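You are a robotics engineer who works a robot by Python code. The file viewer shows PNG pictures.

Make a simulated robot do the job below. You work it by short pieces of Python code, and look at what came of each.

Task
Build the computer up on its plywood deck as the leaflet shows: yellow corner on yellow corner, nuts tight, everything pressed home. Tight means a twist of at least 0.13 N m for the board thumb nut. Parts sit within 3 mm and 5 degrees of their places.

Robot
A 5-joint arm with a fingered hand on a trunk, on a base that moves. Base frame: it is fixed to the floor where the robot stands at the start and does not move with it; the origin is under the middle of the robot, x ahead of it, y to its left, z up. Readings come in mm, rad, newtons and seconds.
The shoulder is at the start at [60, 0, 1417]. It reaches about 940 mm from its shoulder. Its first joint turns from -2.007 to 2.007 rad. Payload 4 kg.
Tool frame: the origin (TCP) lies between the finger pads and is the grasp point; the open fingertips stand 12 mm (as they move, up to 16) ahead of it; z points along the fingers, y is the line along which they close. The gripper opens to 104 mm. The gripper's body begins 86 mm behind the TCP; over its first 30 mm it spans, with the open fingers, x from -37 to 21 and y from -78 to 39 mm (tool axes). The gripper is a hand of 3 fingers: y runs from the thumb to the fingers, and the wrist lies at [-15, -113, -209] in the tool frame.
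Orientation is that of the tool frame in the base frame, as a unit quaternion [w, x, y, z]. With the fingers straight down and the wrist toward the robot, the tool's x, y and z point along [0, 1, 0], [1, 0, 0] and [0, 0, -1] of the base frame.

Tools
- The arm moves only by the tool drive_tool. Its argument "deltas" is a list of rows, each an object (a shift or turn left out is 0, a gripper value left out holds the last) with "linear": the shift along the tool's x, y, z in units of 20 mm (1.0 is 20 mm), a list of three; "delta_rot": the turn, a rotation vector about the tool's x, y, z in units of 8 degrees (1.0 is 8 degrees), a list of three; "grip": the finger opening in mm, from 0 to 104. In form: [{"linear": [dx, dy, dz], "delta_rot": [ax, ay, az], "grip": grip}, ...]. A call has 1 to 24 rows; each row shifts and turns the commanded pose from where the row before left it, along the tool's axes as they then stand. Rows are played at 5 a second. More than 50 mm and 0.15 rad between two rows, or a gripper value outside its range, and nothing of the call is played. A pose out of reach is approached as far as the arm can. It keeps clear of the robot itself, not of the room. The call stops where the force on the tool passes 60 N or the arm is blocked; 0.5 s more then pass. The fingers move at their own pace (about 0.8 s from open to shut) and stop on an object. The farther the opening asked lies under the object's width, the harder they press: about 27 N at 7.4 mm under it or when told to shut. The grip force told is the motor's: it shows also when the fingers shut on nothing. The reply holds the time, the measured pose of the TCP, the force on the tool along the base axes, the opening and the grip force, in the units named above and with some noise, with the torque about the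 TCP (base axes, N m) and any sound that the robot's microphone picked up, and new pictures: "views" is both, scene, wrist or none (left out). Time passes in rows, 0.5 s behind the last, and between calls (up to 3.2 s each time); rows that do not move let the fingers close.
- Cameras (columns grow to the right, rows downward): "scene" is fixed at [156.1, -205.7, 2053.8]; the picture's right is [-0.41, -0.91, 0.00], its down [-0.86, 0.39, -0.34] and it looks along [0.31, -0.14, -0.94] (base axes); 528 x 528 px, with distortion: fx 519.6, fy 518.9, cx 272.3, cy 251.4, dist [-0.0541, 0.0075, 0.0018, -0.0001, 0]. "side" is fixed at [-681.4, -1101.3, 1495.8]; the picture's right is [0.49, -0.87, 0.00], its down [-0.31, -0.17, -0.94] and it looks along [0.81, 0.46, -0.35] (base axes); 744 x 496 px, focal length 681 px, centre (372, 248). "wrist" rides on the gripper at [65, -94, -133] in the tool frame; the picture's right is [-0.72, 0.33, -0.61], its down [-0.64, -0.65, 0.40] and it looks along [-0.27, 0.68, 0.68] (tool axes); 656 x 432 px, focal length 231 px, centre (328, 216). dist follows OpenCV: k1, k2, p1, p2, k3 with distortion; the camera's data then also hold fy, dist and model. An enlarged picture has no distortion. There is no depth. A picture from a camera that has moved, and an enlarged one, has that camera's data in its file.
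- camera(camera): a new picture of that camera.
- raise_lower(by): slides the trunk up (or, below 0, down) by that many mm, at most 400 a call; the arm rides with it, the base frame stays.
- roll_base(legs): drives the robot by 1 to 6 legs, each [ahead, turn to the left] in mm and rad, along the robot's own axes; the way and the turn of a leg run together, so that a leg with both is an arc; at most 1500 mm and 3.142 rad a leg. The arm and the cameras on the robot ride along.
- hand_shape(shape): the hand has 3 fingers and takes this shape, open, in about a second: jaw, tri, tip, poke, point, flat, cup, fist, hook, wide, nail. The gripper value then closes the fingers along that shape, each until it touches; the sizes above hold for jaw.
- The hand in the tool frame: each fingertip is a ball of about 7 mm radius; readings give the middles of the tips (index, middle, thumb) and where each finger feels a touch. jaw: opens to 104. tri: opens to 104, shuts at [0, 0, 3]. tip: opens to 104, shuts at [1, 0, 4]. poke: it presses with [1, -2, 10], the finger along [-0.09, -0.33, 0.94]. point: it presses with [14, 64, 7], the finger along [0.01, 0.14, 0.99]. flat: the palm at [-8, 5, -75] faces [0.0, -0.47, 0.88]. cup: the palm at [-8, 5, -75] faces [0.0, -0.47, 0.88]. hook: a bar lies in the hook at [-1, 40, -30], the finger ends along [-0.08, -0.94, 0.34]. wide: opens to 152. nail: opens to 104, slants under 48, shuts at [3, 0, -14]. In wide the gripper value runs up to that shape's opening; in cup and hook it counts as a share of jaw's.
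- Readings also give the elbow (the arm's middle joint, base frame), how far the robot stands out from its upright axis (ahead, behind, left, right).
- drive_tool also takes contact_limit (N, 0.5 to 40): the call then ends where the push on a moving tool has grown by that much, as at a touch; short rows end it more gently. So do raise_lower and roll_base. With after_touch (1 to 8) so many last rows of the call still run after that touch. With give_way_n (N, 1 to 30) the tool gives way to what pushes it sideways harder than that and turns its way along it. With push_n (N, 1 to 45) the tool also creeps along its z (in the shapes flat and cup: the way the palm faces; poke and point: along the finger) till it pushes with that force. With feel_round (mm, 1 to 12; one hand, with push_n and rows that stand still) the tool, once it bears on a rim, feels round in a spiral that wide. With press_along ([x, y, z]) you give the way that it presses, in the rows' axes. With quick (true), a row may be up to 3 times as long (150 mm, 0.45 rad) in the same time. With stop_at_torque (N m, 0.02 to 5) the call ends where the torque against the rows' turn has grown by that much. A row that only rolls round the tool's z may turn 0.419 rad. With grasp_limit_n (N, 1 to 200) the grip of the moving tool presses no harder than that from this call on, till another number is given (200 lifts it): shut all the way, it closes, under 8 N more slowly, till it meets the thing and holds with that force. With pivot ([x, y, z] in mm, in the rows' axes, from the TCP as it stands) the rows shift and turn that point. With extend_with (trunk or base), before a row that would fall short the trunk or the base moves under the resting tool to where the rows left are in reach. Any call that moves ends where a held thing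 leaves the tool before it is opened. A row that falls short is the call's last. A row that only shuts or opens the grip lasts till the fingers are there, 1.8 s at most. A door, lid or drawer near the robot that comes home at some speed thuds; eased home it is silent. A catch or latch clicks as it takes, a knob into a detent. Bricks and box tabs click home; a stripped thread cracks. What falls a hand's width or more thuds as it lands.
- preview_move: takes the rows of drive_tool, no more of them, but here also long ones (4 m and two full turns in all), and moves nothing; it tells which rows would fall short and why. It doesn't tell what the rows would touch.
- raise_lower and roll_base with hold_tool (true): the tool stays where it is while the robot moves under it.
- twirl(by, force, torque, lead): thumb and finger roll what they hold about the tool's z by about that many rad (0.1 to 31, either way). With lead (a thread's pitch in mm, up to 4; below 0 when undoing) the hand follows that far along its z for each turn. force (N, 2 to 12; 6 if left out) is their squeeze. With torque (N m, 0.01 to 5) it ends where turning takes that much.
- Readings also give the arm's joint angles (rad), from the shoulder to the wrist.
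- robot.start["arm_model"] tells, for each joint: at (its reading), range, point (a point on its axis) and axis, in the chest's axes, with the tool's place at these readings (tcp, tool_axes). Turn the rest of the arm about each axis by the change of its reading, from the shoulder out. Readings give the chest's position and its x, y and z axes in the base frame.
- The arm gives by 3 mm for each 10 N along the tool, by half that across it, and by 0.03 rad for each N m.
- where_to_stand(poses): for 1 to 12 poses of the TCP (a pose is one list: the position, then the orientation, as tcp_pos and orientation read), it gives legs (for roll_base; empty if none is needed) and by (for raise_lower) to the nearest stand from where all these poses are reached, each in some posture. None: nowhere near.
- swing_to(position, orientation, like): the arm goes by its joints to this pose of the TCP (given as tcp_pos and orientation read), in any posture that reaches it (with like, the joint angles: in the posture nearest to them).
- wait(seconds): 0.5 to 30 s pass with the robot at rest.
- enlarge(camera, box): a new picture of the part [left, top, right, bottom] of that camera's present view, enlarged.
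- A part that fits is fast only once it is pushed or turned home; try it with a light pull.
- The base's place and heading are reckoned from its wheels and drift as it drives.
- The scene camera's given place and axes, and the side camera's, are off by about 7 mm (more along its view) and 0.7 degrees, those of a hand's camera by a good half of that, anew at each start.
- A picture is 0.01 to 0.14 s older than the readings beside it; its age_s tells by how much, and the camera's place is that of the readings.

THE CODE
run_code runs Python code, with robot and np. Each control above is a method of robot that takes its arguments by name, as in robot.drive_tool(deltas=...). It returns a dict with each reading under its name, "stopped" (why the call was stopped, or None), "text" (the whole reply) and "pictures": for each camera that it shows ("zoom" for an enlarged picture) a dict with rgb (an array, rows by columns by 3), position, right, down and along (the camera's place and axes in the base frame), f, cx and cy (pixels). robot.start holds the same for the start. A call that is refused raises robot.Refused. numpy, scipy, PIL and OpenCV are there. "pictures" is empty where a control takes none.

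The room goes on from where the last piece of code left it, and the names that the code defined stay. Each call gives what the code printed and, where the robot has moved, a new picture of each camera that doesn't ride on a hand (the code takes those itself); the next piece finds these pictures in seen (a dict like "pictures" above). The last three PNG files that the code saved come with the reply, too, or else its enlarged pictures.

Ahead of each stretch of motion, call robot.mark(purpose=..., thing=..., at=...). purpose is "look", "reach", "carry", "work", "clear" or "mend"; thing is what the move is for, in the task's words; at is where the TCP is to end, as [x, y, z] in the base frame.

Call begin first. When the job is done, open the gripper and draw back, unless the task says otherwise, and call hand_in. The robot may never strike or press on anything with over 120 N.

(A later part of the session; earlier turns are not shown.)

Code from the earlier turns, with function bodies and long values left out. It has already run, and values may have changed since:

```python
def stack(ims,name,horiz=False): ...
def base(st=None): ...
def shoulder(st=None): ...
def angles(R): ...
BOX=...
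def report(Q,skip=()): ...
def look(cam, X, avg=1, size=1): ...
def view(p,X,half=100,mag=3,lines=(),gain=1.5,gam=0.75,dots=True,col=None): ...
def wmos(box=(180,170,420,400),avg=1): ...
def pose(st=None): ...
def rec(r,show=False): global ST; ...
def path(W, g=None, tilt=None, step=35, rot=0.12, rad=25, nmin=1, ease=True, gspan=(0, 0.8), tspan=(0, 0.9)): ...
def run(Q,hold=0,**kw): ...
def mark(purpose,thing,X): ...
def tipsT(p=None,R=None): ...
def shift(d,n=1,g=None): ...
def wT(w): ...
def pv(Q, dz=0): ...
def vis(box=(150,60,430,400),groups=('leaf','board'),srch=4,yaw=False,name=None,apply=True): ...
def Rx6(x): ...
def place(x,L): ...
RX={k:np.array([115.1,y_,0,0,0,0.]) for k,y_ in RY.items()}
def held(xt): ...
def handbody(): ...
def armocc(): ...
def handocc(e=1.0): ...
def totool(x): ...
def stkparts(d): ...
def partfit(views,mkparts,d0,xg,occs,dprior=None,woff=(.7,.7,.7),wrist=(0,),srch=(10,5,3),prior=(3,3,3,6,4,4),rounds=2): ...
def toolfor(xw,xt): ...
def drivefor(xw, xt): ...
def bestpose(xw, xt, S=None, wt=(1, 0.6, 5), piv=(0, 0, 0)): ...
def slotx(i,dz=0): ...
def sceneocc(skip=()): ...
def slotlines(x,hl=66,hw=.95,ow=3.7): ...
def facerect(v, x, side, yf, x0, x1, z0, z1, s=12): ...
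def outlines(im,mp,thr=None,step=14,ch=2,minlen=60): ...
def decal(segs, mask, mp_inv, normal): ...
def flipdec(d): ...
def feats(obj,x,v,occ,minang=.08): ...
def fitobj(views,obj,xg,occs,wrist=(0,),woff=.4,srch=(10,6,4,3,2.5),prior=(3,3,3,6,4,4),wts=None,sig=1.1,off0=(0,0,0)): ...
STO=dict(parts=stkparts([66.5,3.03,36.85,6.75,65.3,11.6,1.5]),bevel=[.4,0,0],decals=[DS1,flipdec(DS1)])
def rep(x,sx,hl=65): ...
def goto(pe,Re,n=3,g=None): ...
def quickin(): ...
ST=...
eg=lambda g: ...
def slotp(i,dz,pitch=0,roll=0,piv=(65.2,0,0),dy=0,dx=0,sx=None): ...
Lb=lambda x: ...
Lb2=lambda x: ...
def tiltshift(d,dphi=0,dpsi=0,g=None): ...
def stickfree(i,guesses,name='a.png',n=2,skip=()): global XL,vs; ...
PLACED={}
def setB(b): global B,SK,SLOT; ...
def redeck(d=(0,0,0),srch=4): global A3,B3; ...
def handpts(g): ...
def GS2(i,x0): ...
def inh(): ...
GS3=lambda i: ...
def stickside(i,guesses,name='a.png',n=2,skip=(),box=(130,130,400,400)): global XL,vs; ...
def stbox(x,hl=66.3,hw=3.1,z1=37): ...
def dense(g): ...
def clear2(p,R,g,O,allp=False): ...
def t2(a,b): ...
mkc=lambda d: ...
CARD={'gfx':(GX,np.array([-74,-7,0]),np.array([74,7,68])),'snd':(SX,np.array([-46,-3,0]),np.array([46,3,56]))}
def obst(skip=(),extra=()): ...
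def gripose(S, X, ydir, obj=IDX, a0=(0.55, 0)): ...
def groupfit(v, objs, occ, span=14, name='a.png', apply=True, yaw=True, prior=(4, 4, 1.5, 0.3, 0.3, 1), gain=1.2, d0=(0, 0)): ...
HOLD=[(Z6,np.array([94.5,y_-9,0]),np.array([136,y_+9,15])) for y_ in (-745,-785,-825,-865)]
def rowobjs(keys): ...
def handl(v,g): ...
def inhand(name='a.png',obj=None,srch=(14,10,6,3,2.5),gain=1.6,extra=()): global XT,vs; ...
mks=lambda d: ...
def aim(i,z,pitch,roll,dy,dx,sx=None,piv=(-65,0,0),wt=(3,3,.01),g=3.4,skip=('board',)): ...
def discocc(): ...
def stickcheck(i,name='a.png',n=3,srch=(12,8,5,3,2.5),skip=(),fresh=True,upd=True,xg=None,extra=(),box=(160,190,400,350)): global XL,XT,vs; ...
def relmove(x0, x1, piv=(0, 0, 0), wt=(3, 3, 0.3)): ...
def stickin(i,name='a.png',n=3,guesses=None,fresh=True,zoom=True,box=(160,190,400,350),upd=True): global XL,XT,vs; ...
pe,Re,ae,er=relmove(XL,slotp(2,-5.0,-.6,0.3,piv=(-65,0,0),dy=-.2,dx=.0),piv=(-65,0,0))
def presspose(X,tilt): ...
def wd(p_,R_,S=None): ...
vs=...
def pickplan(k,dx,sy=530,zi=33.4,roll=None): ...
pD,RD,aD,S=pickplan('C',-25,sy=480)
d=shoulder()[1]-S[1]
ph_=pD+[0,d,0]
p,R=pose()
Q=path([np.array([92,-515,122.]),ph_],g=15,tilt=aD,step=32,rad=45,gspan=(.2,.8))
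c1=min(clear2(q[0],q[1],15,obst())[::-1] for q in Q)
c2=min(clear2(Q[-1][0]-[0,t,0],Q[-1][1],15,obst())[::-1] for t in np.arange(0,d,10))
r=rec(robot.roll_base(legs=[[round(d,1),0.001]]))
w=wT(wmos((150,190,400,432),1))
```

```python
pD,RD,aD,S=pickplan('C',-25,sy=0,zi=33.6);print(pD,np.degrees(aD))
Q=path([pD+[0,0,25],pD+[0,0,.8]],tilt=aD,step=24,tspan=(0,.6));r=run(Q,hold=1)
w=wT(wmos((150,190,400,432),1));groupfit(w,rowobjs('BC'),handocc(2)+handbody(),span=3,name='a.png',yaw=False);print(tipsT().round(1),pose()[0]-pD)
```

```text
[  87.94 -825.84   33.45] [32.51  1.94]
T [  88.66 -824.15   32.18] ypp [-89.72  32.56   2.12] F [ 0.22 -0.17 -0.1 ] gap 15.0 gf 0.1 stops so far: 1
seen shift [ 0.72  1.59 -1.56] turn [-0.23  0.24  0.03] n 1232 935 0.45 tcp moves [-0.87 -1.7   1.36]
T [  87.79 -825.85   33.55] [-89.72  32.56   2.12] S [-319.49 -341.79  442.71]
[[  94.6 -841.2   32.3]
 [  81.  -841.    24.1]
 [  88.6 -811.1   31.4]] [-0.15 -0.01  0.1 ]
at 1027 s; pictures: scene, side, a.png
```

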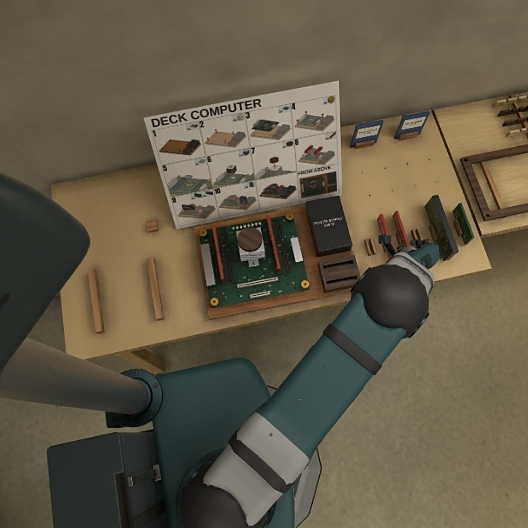

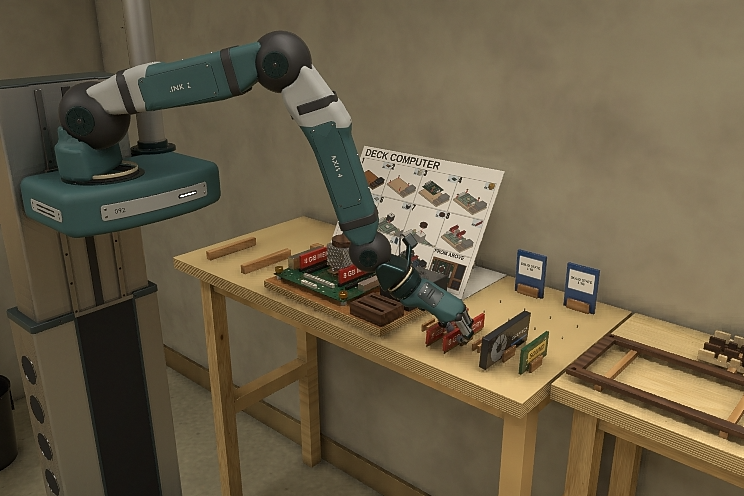

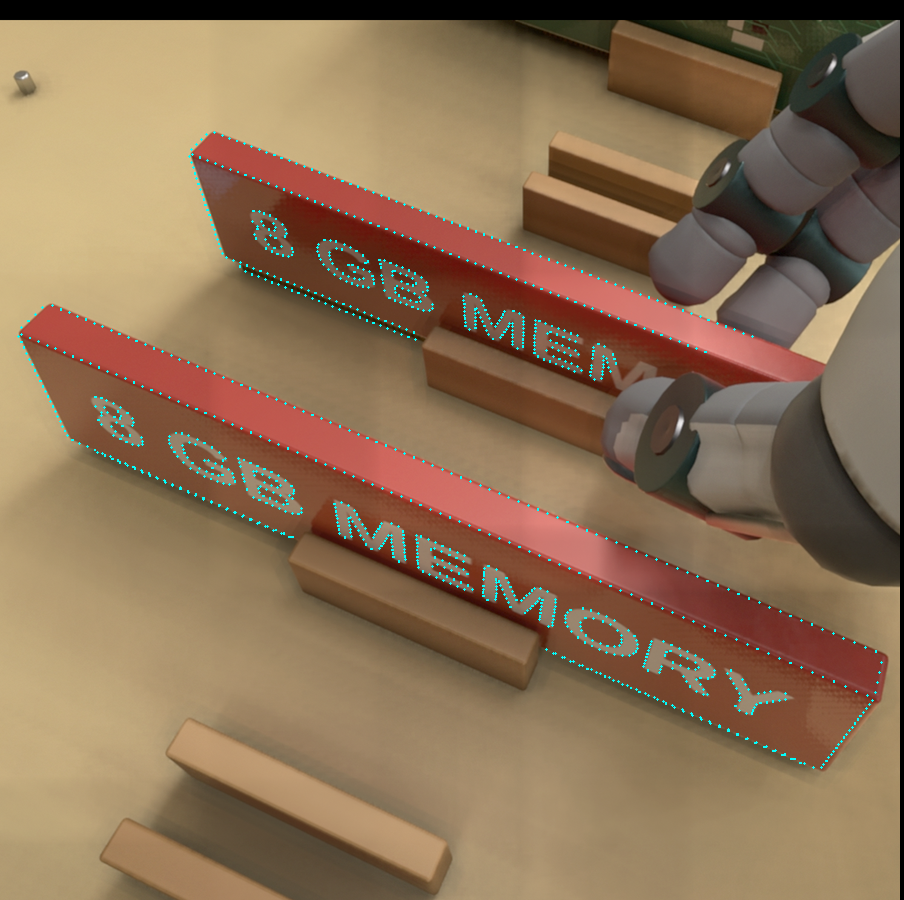

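```python
r=rec(robot.drive_tool(deltas=[{'grip':0.},{}],grasp_limit_n=13));print(ST['fingertips'])
assert 2<r['finger_gap']<6 and r['grip_force']>10
XT=totool(RX['C'])
def liftfor(i,k,zc=122,yoff=-8,pitch=-2,roll=0):
    global d,pe,ae
    xw=slotp(i,4.5,pitch,roll,piv=(0,0,0),dy=0,dx=.3);d,Sn=drivefor(xw,XT);pe,Re,ae,er=bestpose(xw,XT,Sn);print('drive',d,pe,np.degrees(ae))
    p,R=pose();pc=pe+[0,-(Sn[1]-shoulder()[1])+yoff,0];pc[2]=zc;up=Rx6(RX[k])[:,2]
    return shift(up*5)+path([p+up*22,p+up*22+[0,0,zc-82],pc],tilt=ae,step=24,rad=30,tspan=(.2,.9))
Q=liftfor(3,'C');print([clear2(q[0],q[1],3.4,obst(('rC','table')))[1][0] for q in Q])
mark('carry','RAM stick',pe)
r=run(Q,hold=1);RX.pop('C');BOX.pop('rC');inhand()
```

```text
T [  86.82 -826.67   33.55] ypp [-89.83  32.56   2.12] F [-0.42  0.15  0.6 ] gap 3.0 gf 13.1 mean force: [0.09, -0.32, 0.45] touch: [[6.7, 2.8, 3.9], [-10.4, 2.0, 3.7], [0.5, -4.8, 1.7]] stops so far: 1
[[5.7, 8.2, 4.4], [-10.5, 8.0, 3.5], [0.3, -9.0, 2.5]]
drive -362.489189077744 [ 126.77 -538.67   79.66] [34.54  0.17]
[16.6, 19.6, 32.2, 43.9, 42.1, 35.9, 32.4, 34.8, 37.2]
T [ 128.22 -909.52  123.59] ypp [-91.31  34.28   0.18] F [ 0.12 -0.19 -0.4 ] gap 2.9 gf 13.0 touch: [[6.1, 2.7, 3.6], [-11.2, 3.5, 3.9], [-1.0, -4.2, 3.3]] stops so far: 1
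[ 156.62 -907.18   90.55] [ 1.47 -1.48 -0.52] off [-0.09 -0.87  0.7 ] ([(503, 407, 0.4), (353, 303, 0.32), (480, 431, 0.3)], array([0.08, 0.05, 0.06, 0.16, 0.1 , 0.07]))
slip [-1.33  1.39  0.36] [1.48 0.26 0.92]
[ 5.14 -2.01 42.64] [-178.18  -32.8    -0.92]
at 1031 s; pictures: scene, side, a.png
```

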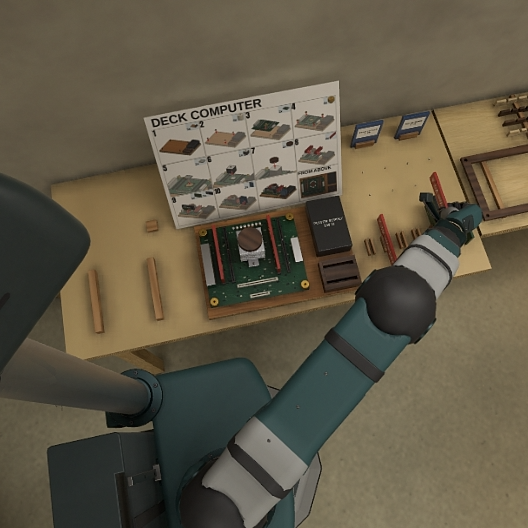

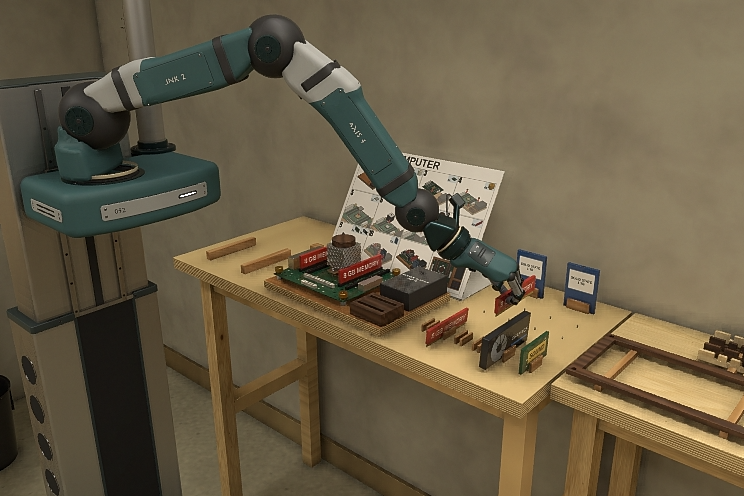

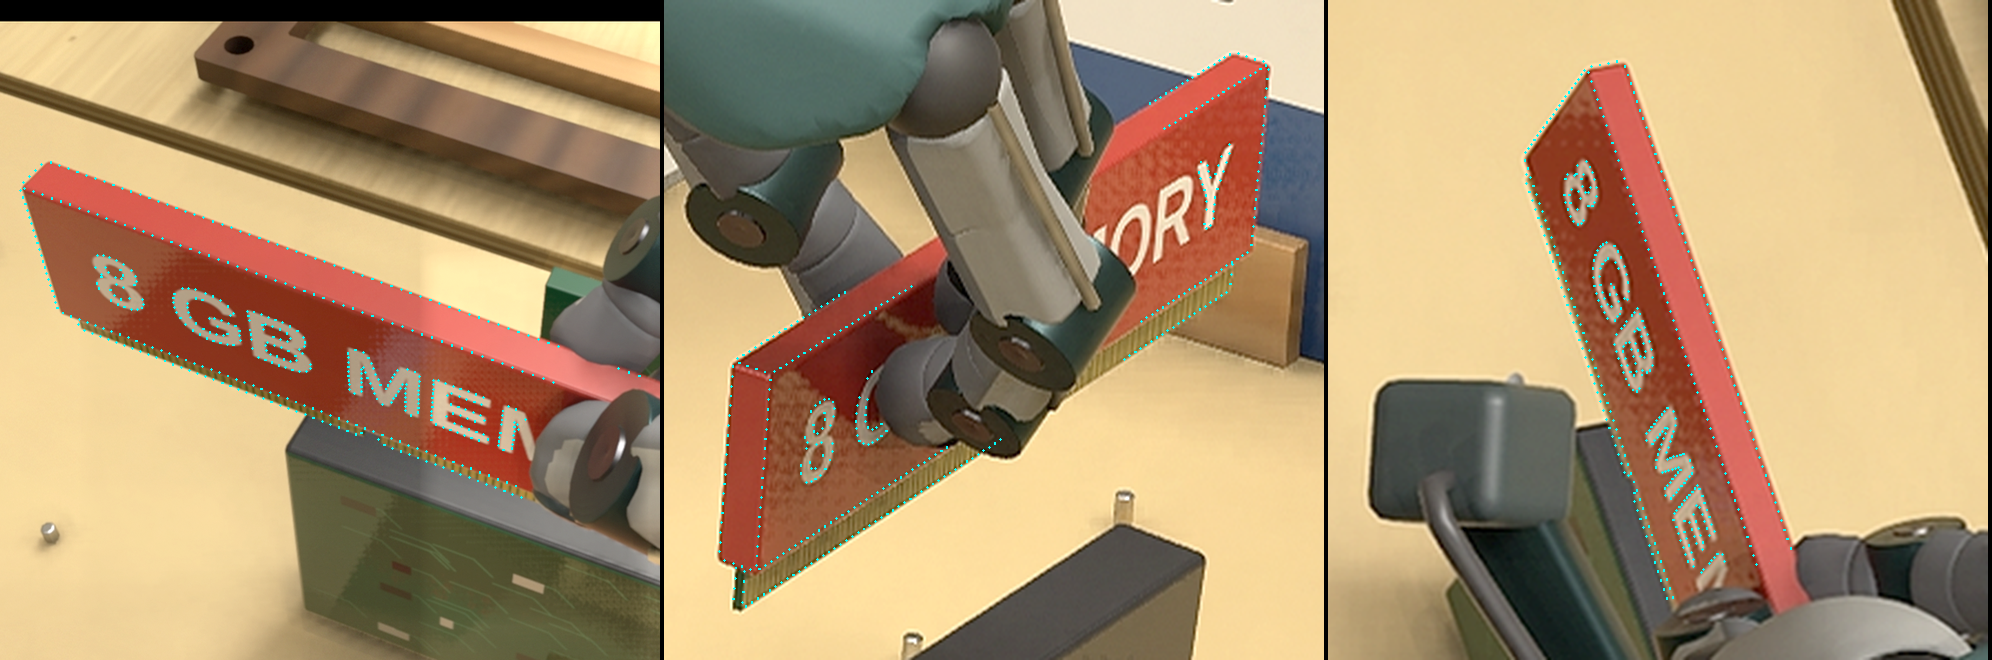

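```python
xw=slotp(3,4.5,-1.8,1.5,piv=(0,0,0),dy=0,dx=.3);d,Sn=drivefor(xw,XT);pe,Re,ae,er=bestpose(xw,XT,Sn);print(d,Sn,pe,np.degrees(ae),'stick after drive',held(XT)[:3]+[0,-d,0],np.degrees(base()[1]))
p,R=pose();c=min(clear2(p+[0,t,0],R,3.4,obst())[::-1] for t in np.arange(0,-d+12,10));print(c);assert c[0][0]>12
r=rec(robot.roll_base(legs=[[round(d,1),0]]))
q=vis((100,0,560,432),srch=18,yaw=True);q=vis((100,0,560,432),srch=4,yaw=True)
x=stickcheck(3,srch=(16,10,6,3,2.5));print(ST['fingertips'])
```

```text
-381.4825827311849 [-318.67   39.73  442.71] [ 128.04 -539.63   79.27] [34.61  0.21] stick after drive [ 156.53 -526.57   91.25] -90.13263162534601
((18.2, 14), 'hs')
T [ 138.01 -520.36  123.72] ypp [-91.13  34.28   0.18] F [-0.22  0.17  0.3 ] gap 2.9 gf 13.1 touch: [[5.0, 2.7, 3.8], [-10.5, 3.7, 4.7], [0.0, -3.9, 3.2]] stops so far: 1
n 101 inl 100 med px 0.48 sd [0.18 0.14 0.18] [0.03 0.04 0.03]
moved [-8.05 -5.56 -0.88] [-0.22 -0.08 -0.16] S [-321.08   37.4   442.43]
n 101 inl 100 med px 0.49 sd [0.18 0.14 0.18] [0.03 0.04 0.03]
moved [-0.  0.  0.] [-0.22 -0.08  0.  ] S [-321.08   37.4   442.43]
centre [ 1.1 14.1 48. ] front [-63.87  12.8   46.29] rear [66.06 15.41 49.71] rot [ 1.46 -1.49  1.17] woff [ 0.52  0.15 -0.09] ([(478, 373, 0.33), (612, 562, 0.3), (177, 159, 0.7)], array([0.11, 0.09, 0.06, 0.18, 0.11, 0.08])) moved [-0.53 -0.15  0.1  -0.04 -0.06  0.17]
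[[5.7, 8.2, 4.4], [-10.5, 8.0, 3.5], [0.3, -9.0, 2.5]]
at 1034 s; pictures: scene, side, a.png
```

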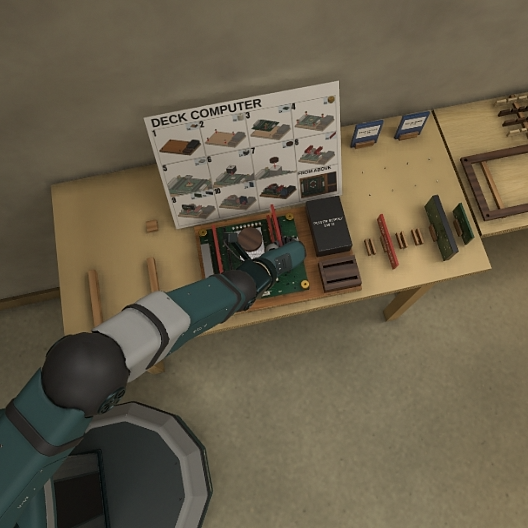

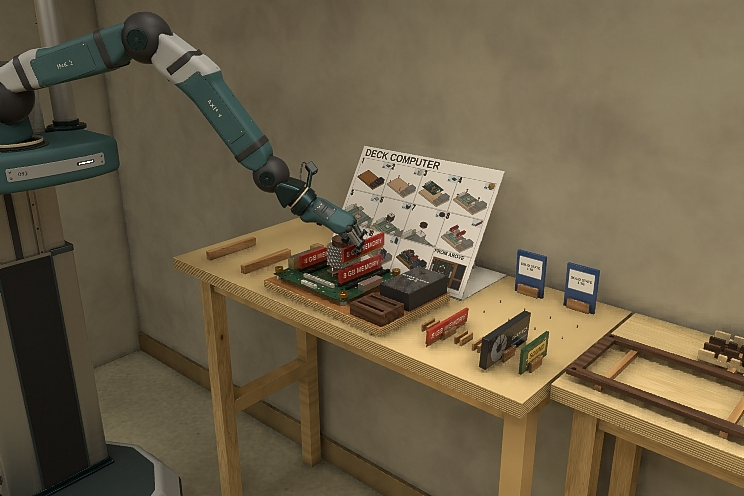

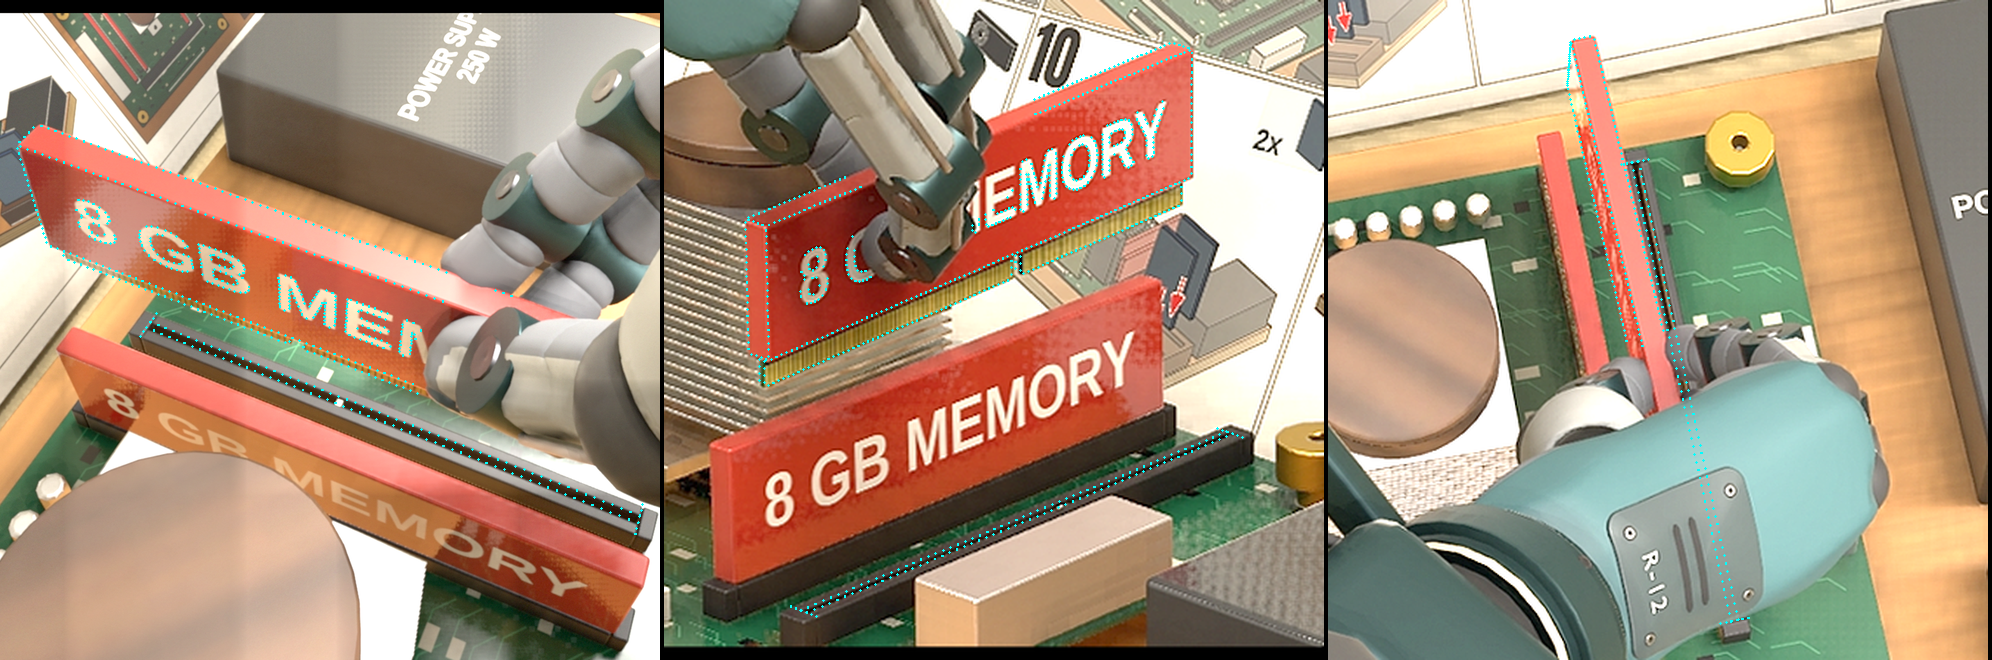

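```python
pe,Re=aim(3,3.0,-1.9,1.3,-.9,.1,g=3)
ae=angles(Re)[1:];p,R=pose();Q=path([pe+[0,-1.5,30],pe+[0,-1,10],pe],tilt=ae,step=16,rad=12,tspan=(0,.6));print([clear2(q[0],q[1],3,obst(('board',))) for q in Q])
r=run(Q,hold=2);print(ST['fingertips']);x=stickcheck(3)
sx=slotx(3);stack([view(vs[1],place(sx,[u_,0,2]),36,9,gain=2.8) for u_ in (-62,12,62)],'b.png',True)
```

```text
tool [ 128.29 -539.97   79.82] [34.68  0.02] left [ 0.   -0.    0.41] [('s3', (2.9, 41)), ('conn', (8.1, 7)), ('hs', (17.9, 17))]
[('hs', (26.1, 14)), ('s3', (26.0, 14)), ('s3', (14.9, 14)), ('s3', (7.4, 14)), ('s3', (4.9, 14))]
T [ 128.28 -541.35   79.85] ypp [-92.21  34.59  -0.02] F [ 0.04  0.51 -0.1 ] gap 3.2 gf 13.4 mean force: [0.34, 0.01, -0.5] touch: [[5.3, 2.9, 3.7], [-11.1, 3.2, 3.8], [0.6, -3.5, 2.4]] stops so far: 1
[[5.7, 8.2, 4.4], [-10.5, 8.0, 3.5], [0.3, -9.0, 2.5]]
centre [ 0.15 -1.29  5.02] front [-64.81  -1.62   3.01] rear [65.12 -0.95  7.03] rot [ 1.08 -1.77  0.31] woff [ 0.34 -0.48  0.16] ([(431, 382, 0.31), (587, 536, 0.29), (180, 141, 0.67)], array([0.11, 0.09, 0.07, 0.18, 0.1 , 0.08])) moved [ 0.13  0.64 -0.13 -0.3   0.08  0.09]
at 1035 s; pictures: scene, side, a.png, b.png
```

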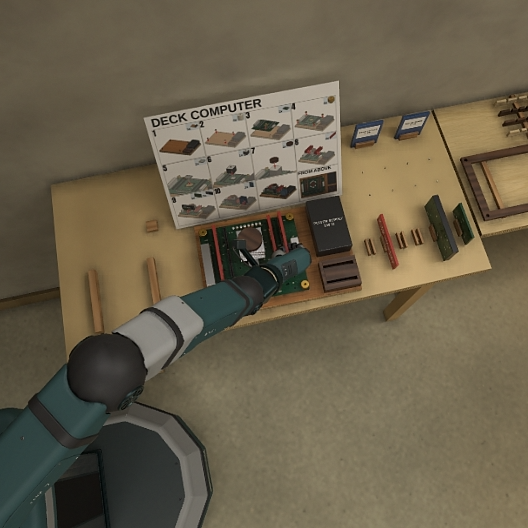

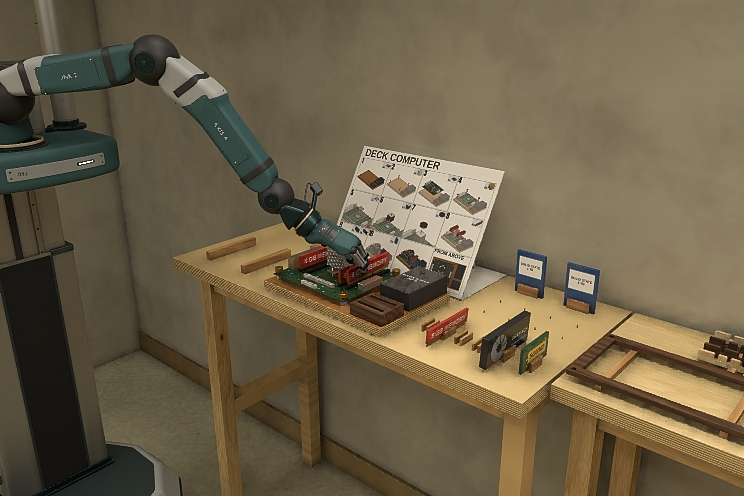

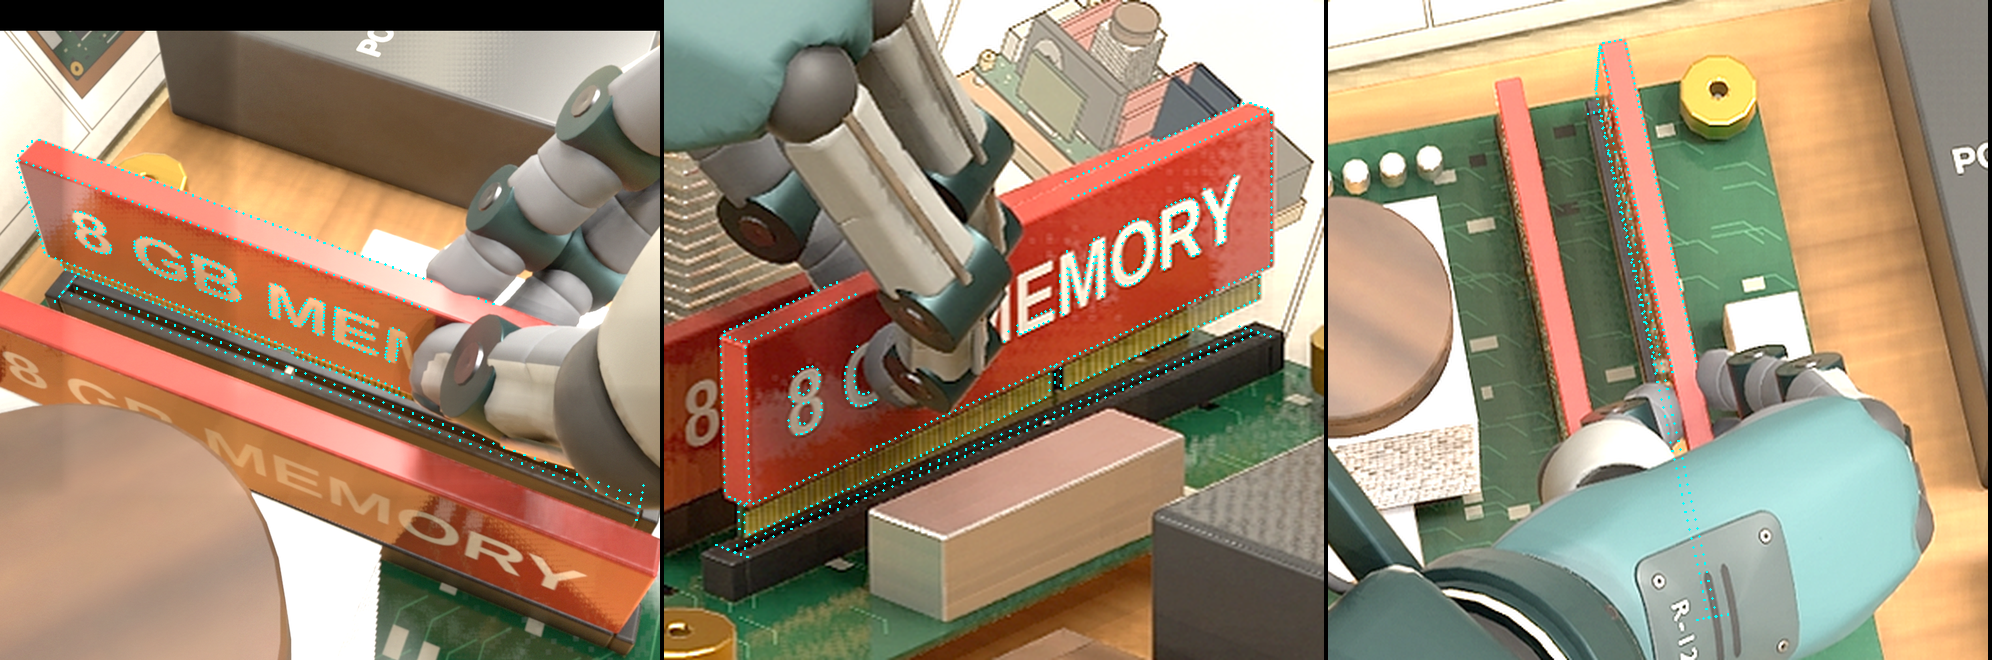

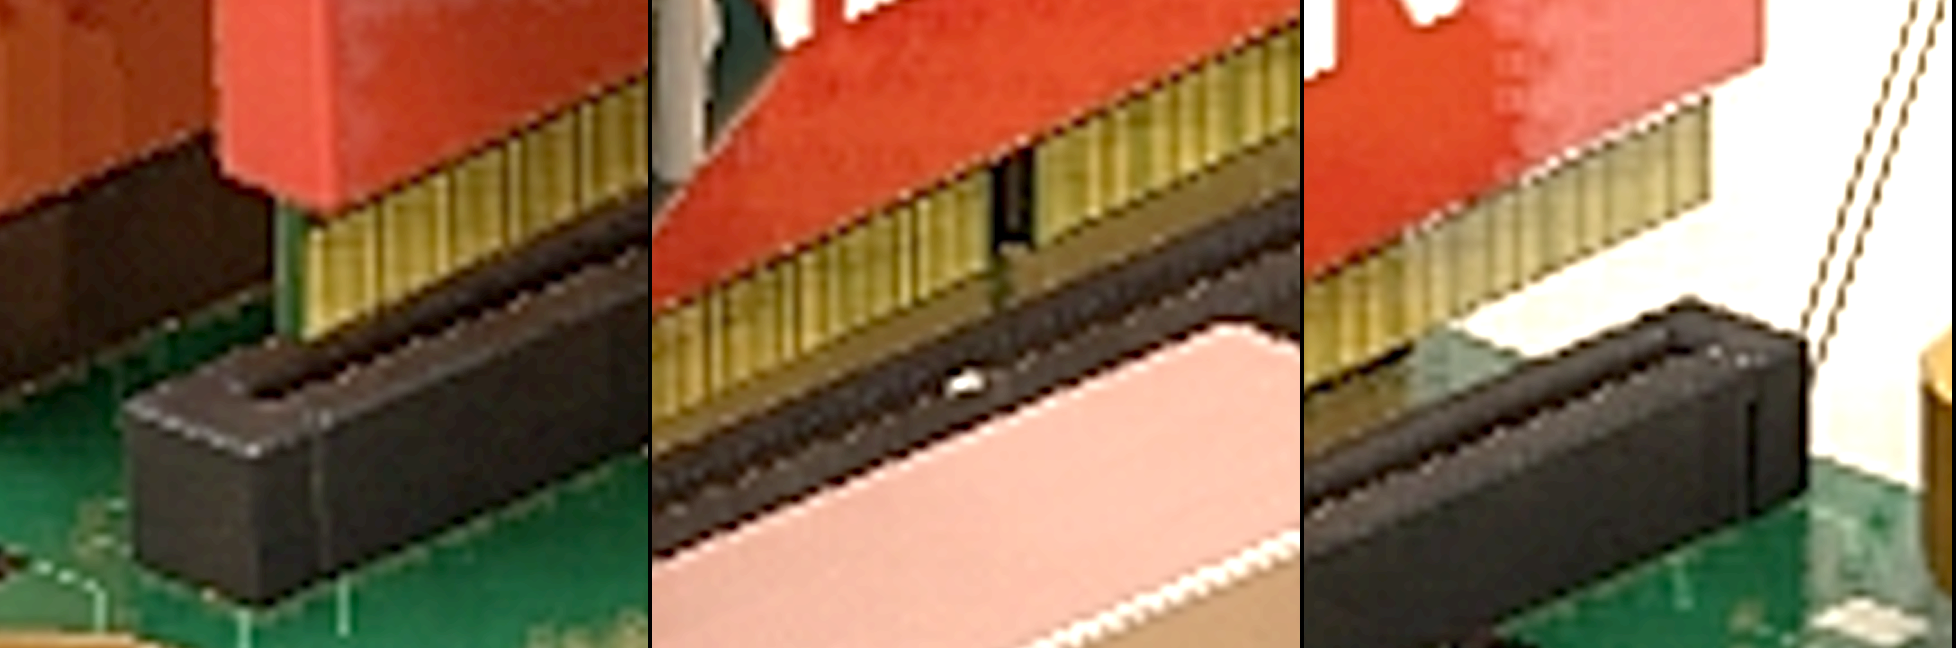

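```python
Q=shift([-.2,.4,-2.4])+shift([-.3,.7,-4.3])+shift([-.3,1.2,-4.4])+shift([-.3,1.7,-4.4])+shift([-.3,2.2,-4.4])+shift([-.3,2.6,-4.4])
r=run(Q,hold=2);print(ST['fingertips']);x=stickin(3,guesses=[held(XT)]+[slotp(3,dz,pit,1,piv=(-65,0,0),dy=0,dx=.2) for dz,pit in ((0,-1),(-1,-1.8),(0,0))])
```

```text
T [ 128.08 -538.6    76.77] ypp [-92.18  34.69  -0.01] F [-0.58  0.64  0.6 ] gap 2.5 gf 13.2 mean force: [-0.48, -0.98, 0.39] touch: [[6.4, 2.5, 4.4], [-11.3, 3.1, 3.4], [0.1, -4.0, 3.1]] stops so far: 1
[[5.7, 8.2, 4.4], [-10.5, 8.0, 3.5], [-0.6, -8.4, 3.5]]
centre [-0.67  0.4   0.86] front [-65.66   0.45  -0.49] rear [64.32  0.34  2.22] rot [-1.09 -1.19 -0.06] [ 0.52 -0.68  0.55] [(448, 364, 0.5), (589, 576, 0.3), (115, 110, 0.32)]
at 1037 s; pictures: scene, side, a.png, b.png
```

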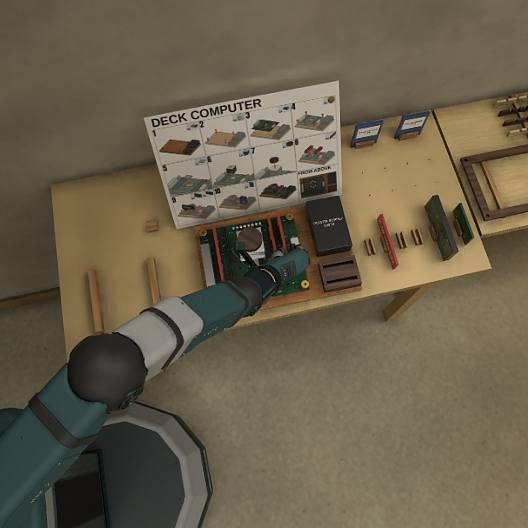

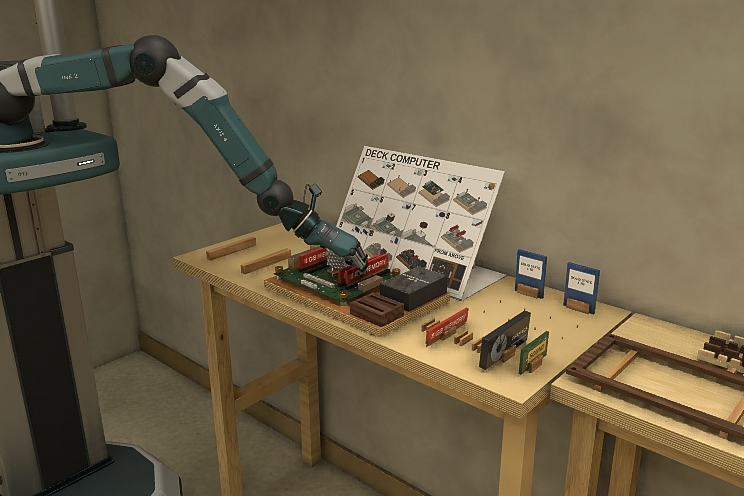

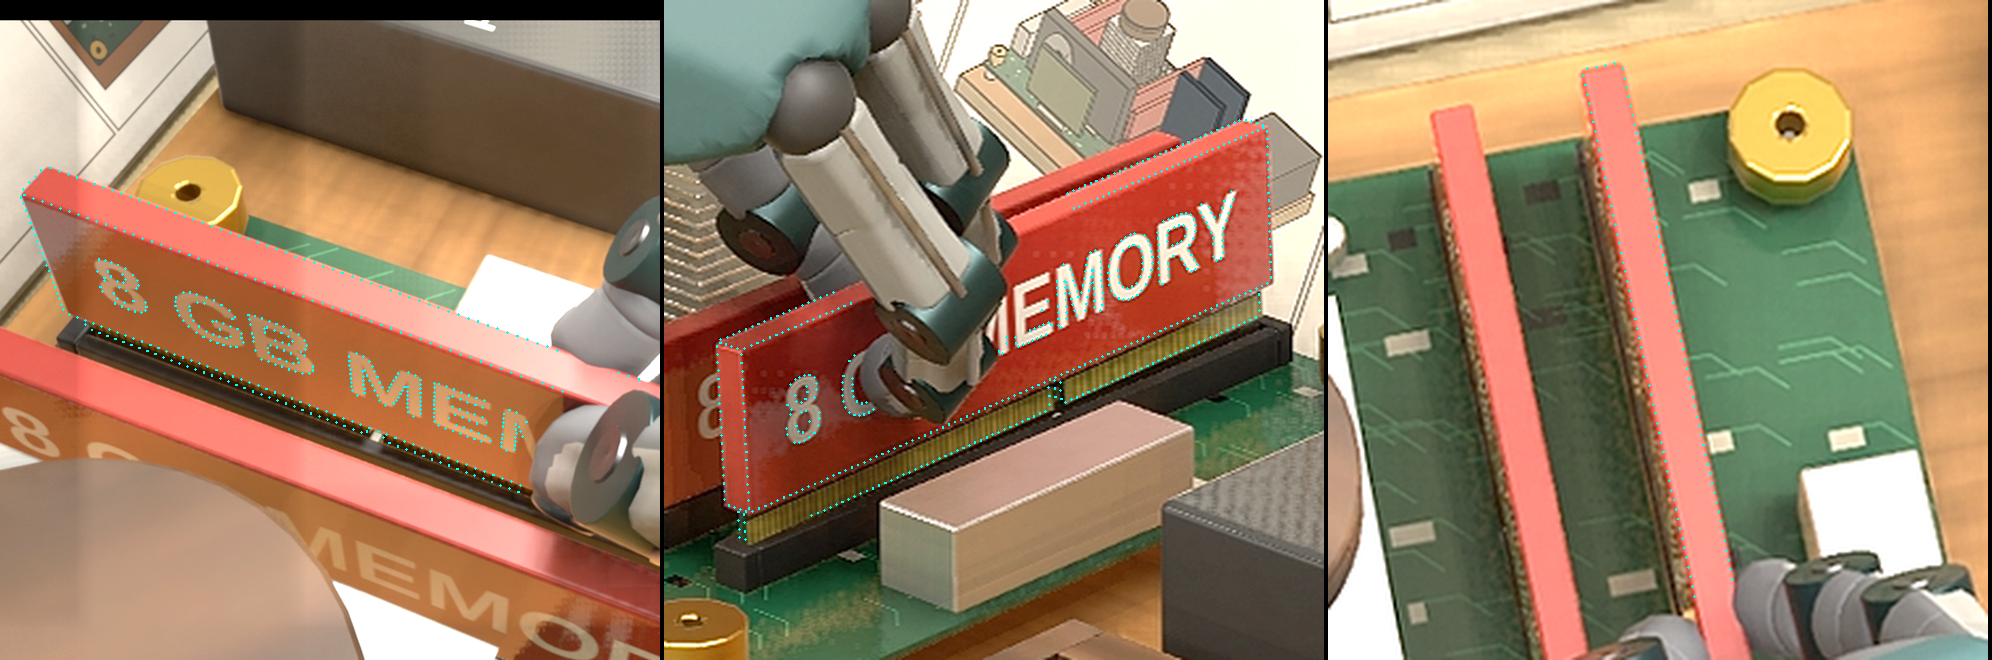

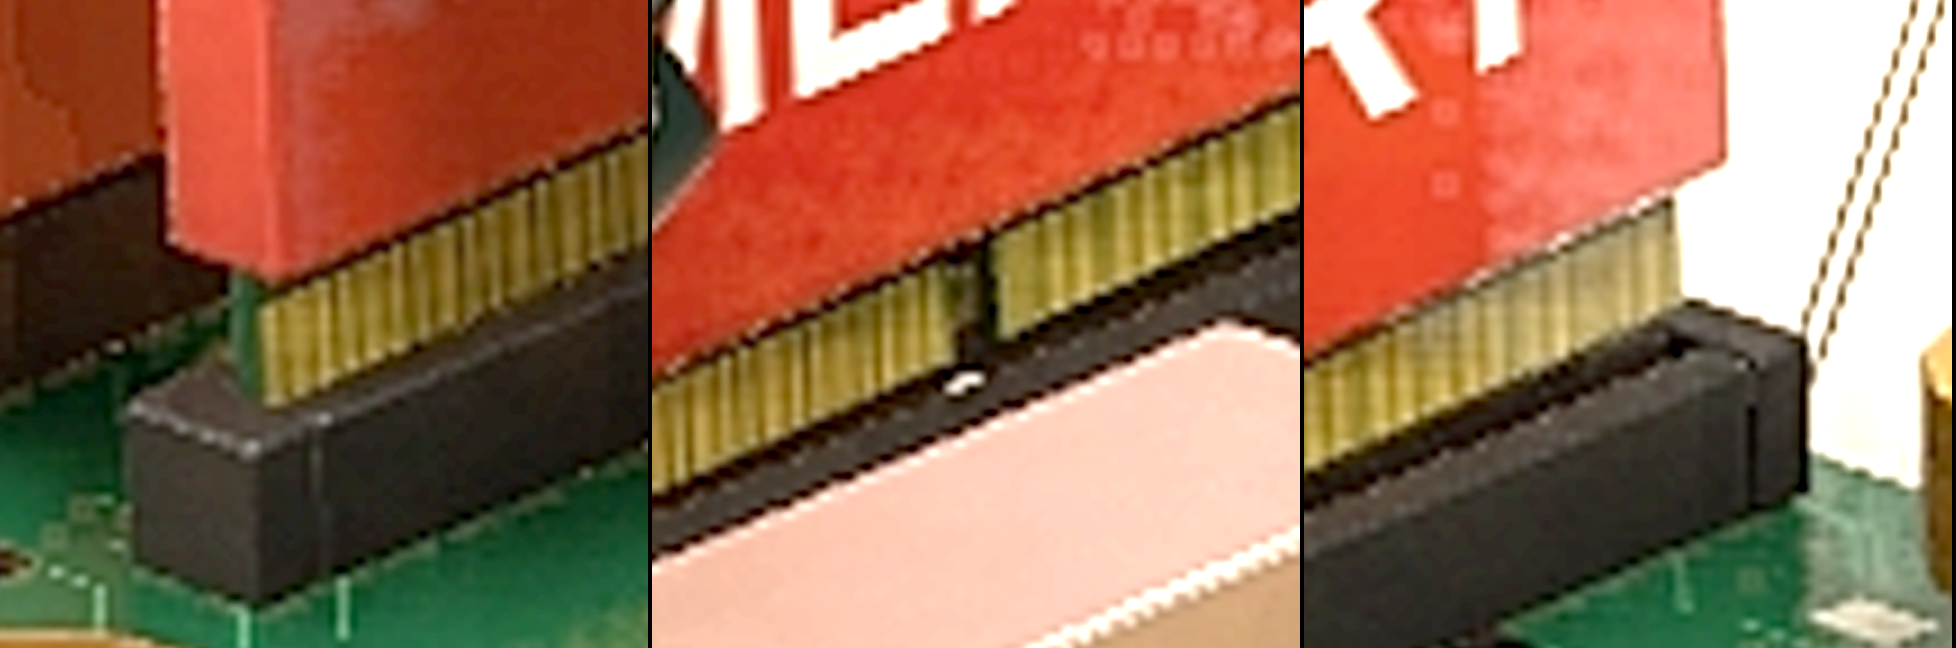

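```python
mark('work','RAM stick',pose()[0]-[0,0,6])
Q=shift([.2,-.3,-1.2])+shift([.3,-.6,-2.6])+shift([.3,-.7,-4])
r=run(Q,hold=2);print(ST['fingertips']);x=stickin(3)
```

```text
T [ 128.24 -538.61   72.37] ypp [-92.17  34.65   0.03] F [-1.14 -1.44  5.1 ] gap 2.7 gf 13.0 mean force: [-0.77, -0.18, 5.07] touch: [[6.1, 2.6, 3.9], [-10.6, 3.2, 4.2], [-0.6, -4.0, 3.4]] stops so far: 1
[[5.7, 8.2, 4.4], [-10.5, 8.0, 3.5], [-0.6, -8.4, 3.5]]
centre [-0.11  0.75 -0.44] front [-65.08   0.76  -2.11] rear [64.87  0.74  1.24] rot [ 0.86 -1.47  0.  ] [-0.06  0.68 -0.77] [(445, 345, 0.66), (539, 509, 0.33), (177, 144, 0.53)]
at 1038 s; pictures: scene, side, a.png, b.png
```

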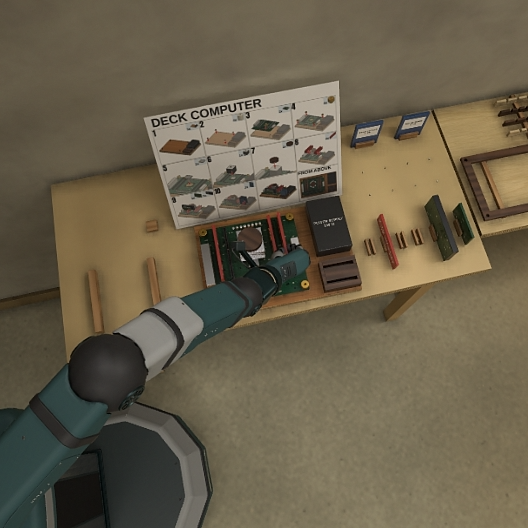

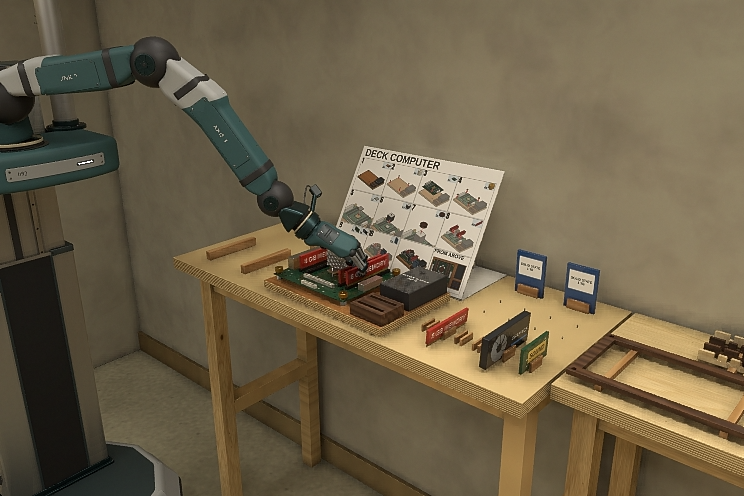

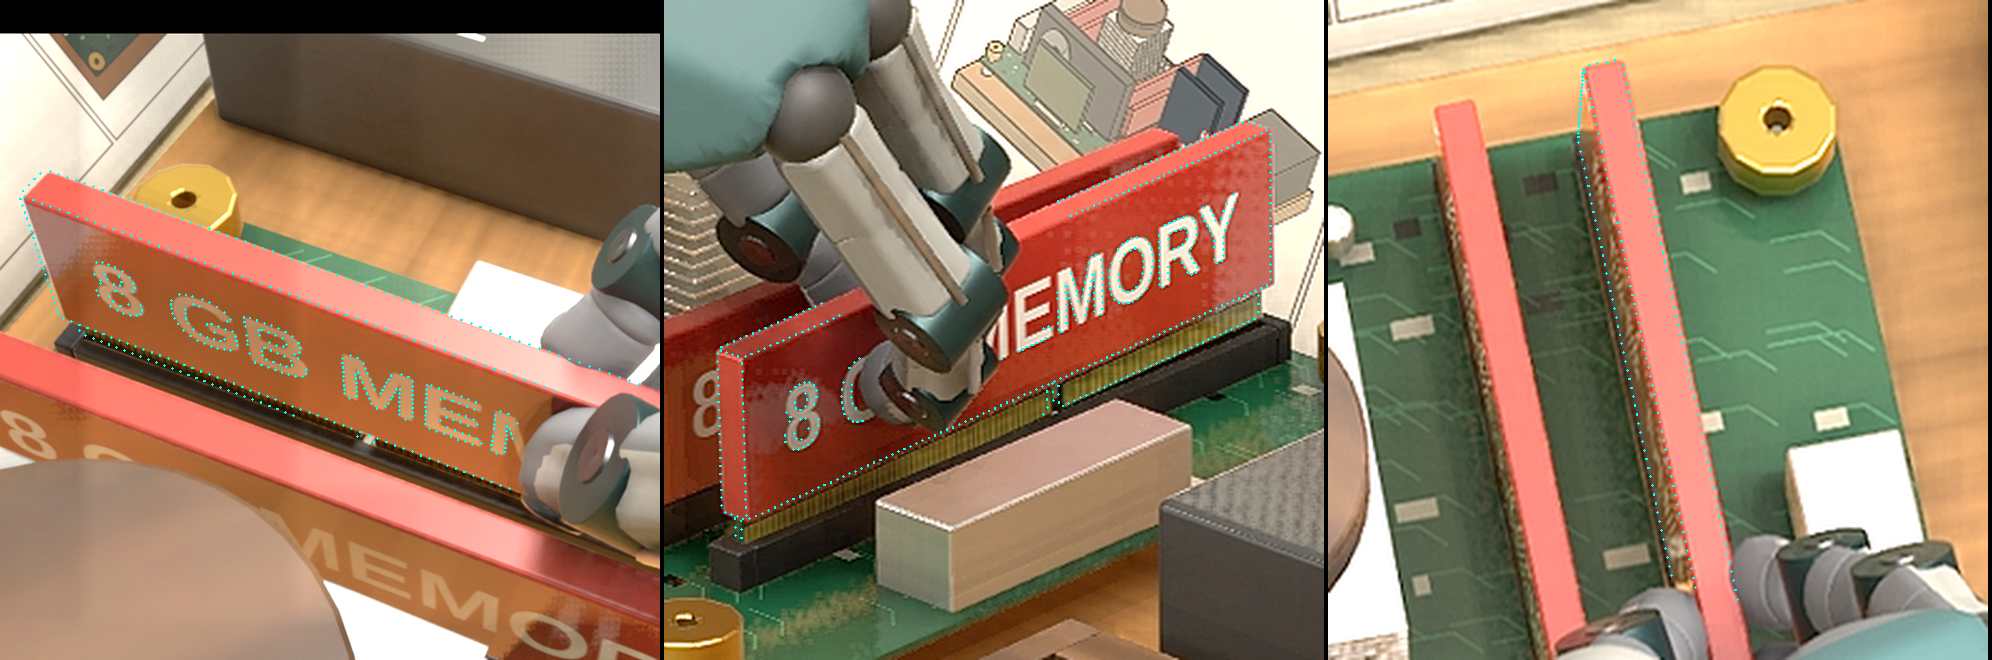

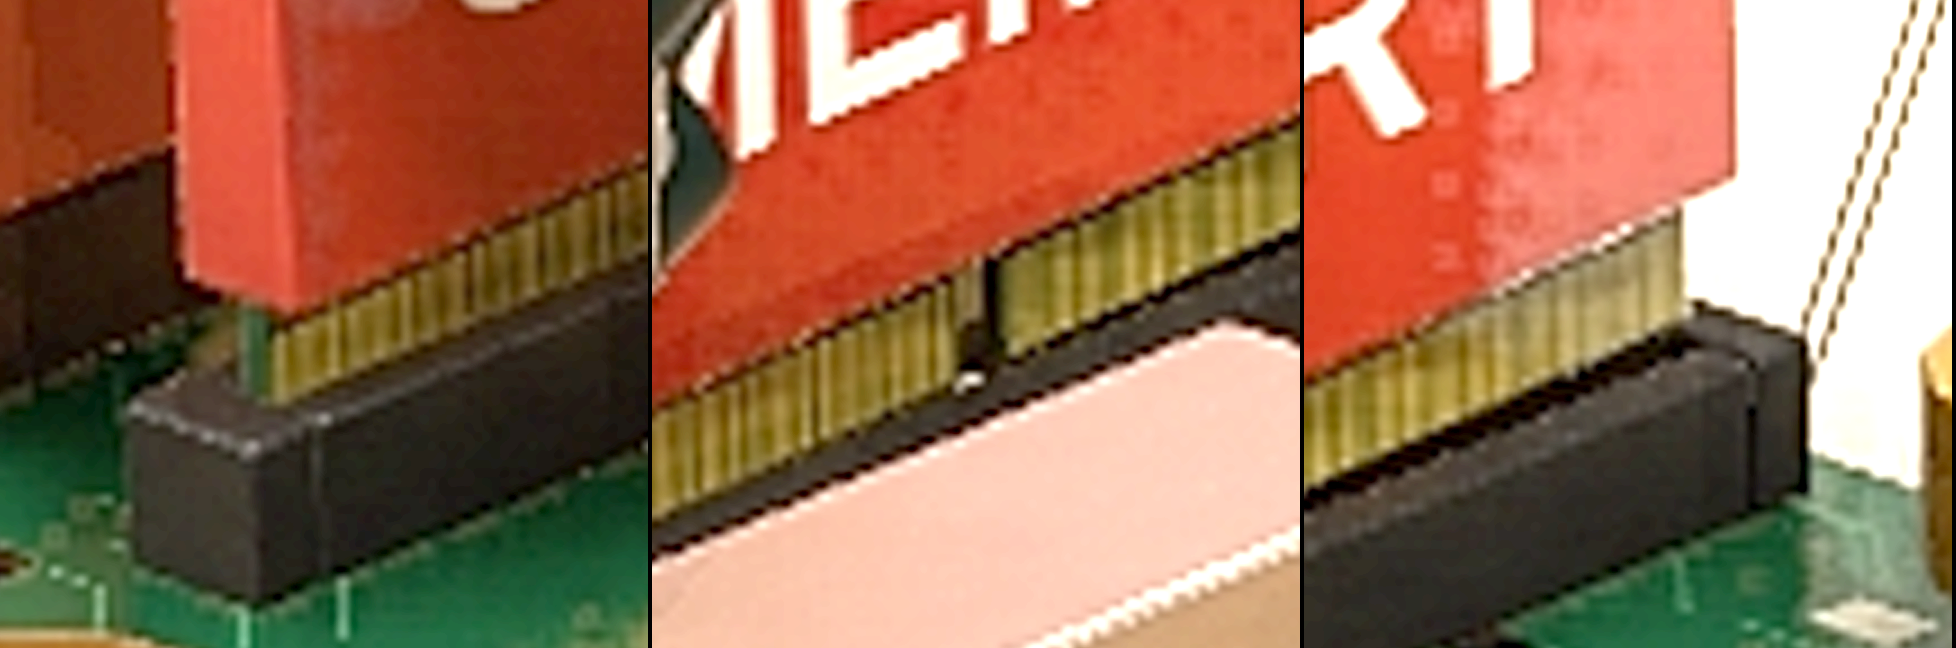

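```python
Q=shift([-.1,0,-2])+shift([-.3,0,-4])+shift([-.4,0,-5.5])
r=run(Q,hold=2);print(ST['fingertips']);x=stickin(3)
```

```text
T [ 129.   -539.92   70.3 ] ypp [-92.18  34.83  -0.2 ] F [-1.33  0.15 10.1 ] gap 2.9 gf 13.1 mean force: [-1.44, 0.11, 9.37] touch: [[6.1, 2.9, 3.0], [-11.2, 3.0, 2.6], [-0.1, -3.4, 3.1]] stops so far: 1
[[5.7, 8.2, 4.4], [-10.5, 8.0, 3.5], [-0.6, -8.4, 3.5]]
centre [ 0.3   0.6  -1.75] front [-64.61   0.63  -5.26] rear [65.2   0.58  1.76] rot [ 2.23 -3.1   0.04] [ 0.78 -0.07 -0.12] [(449, 330, 0.71), (513, 497, 0.32), (173, 149, 0.49)]
at 1039 s; pictures: scene, side, a.png, b.png
```

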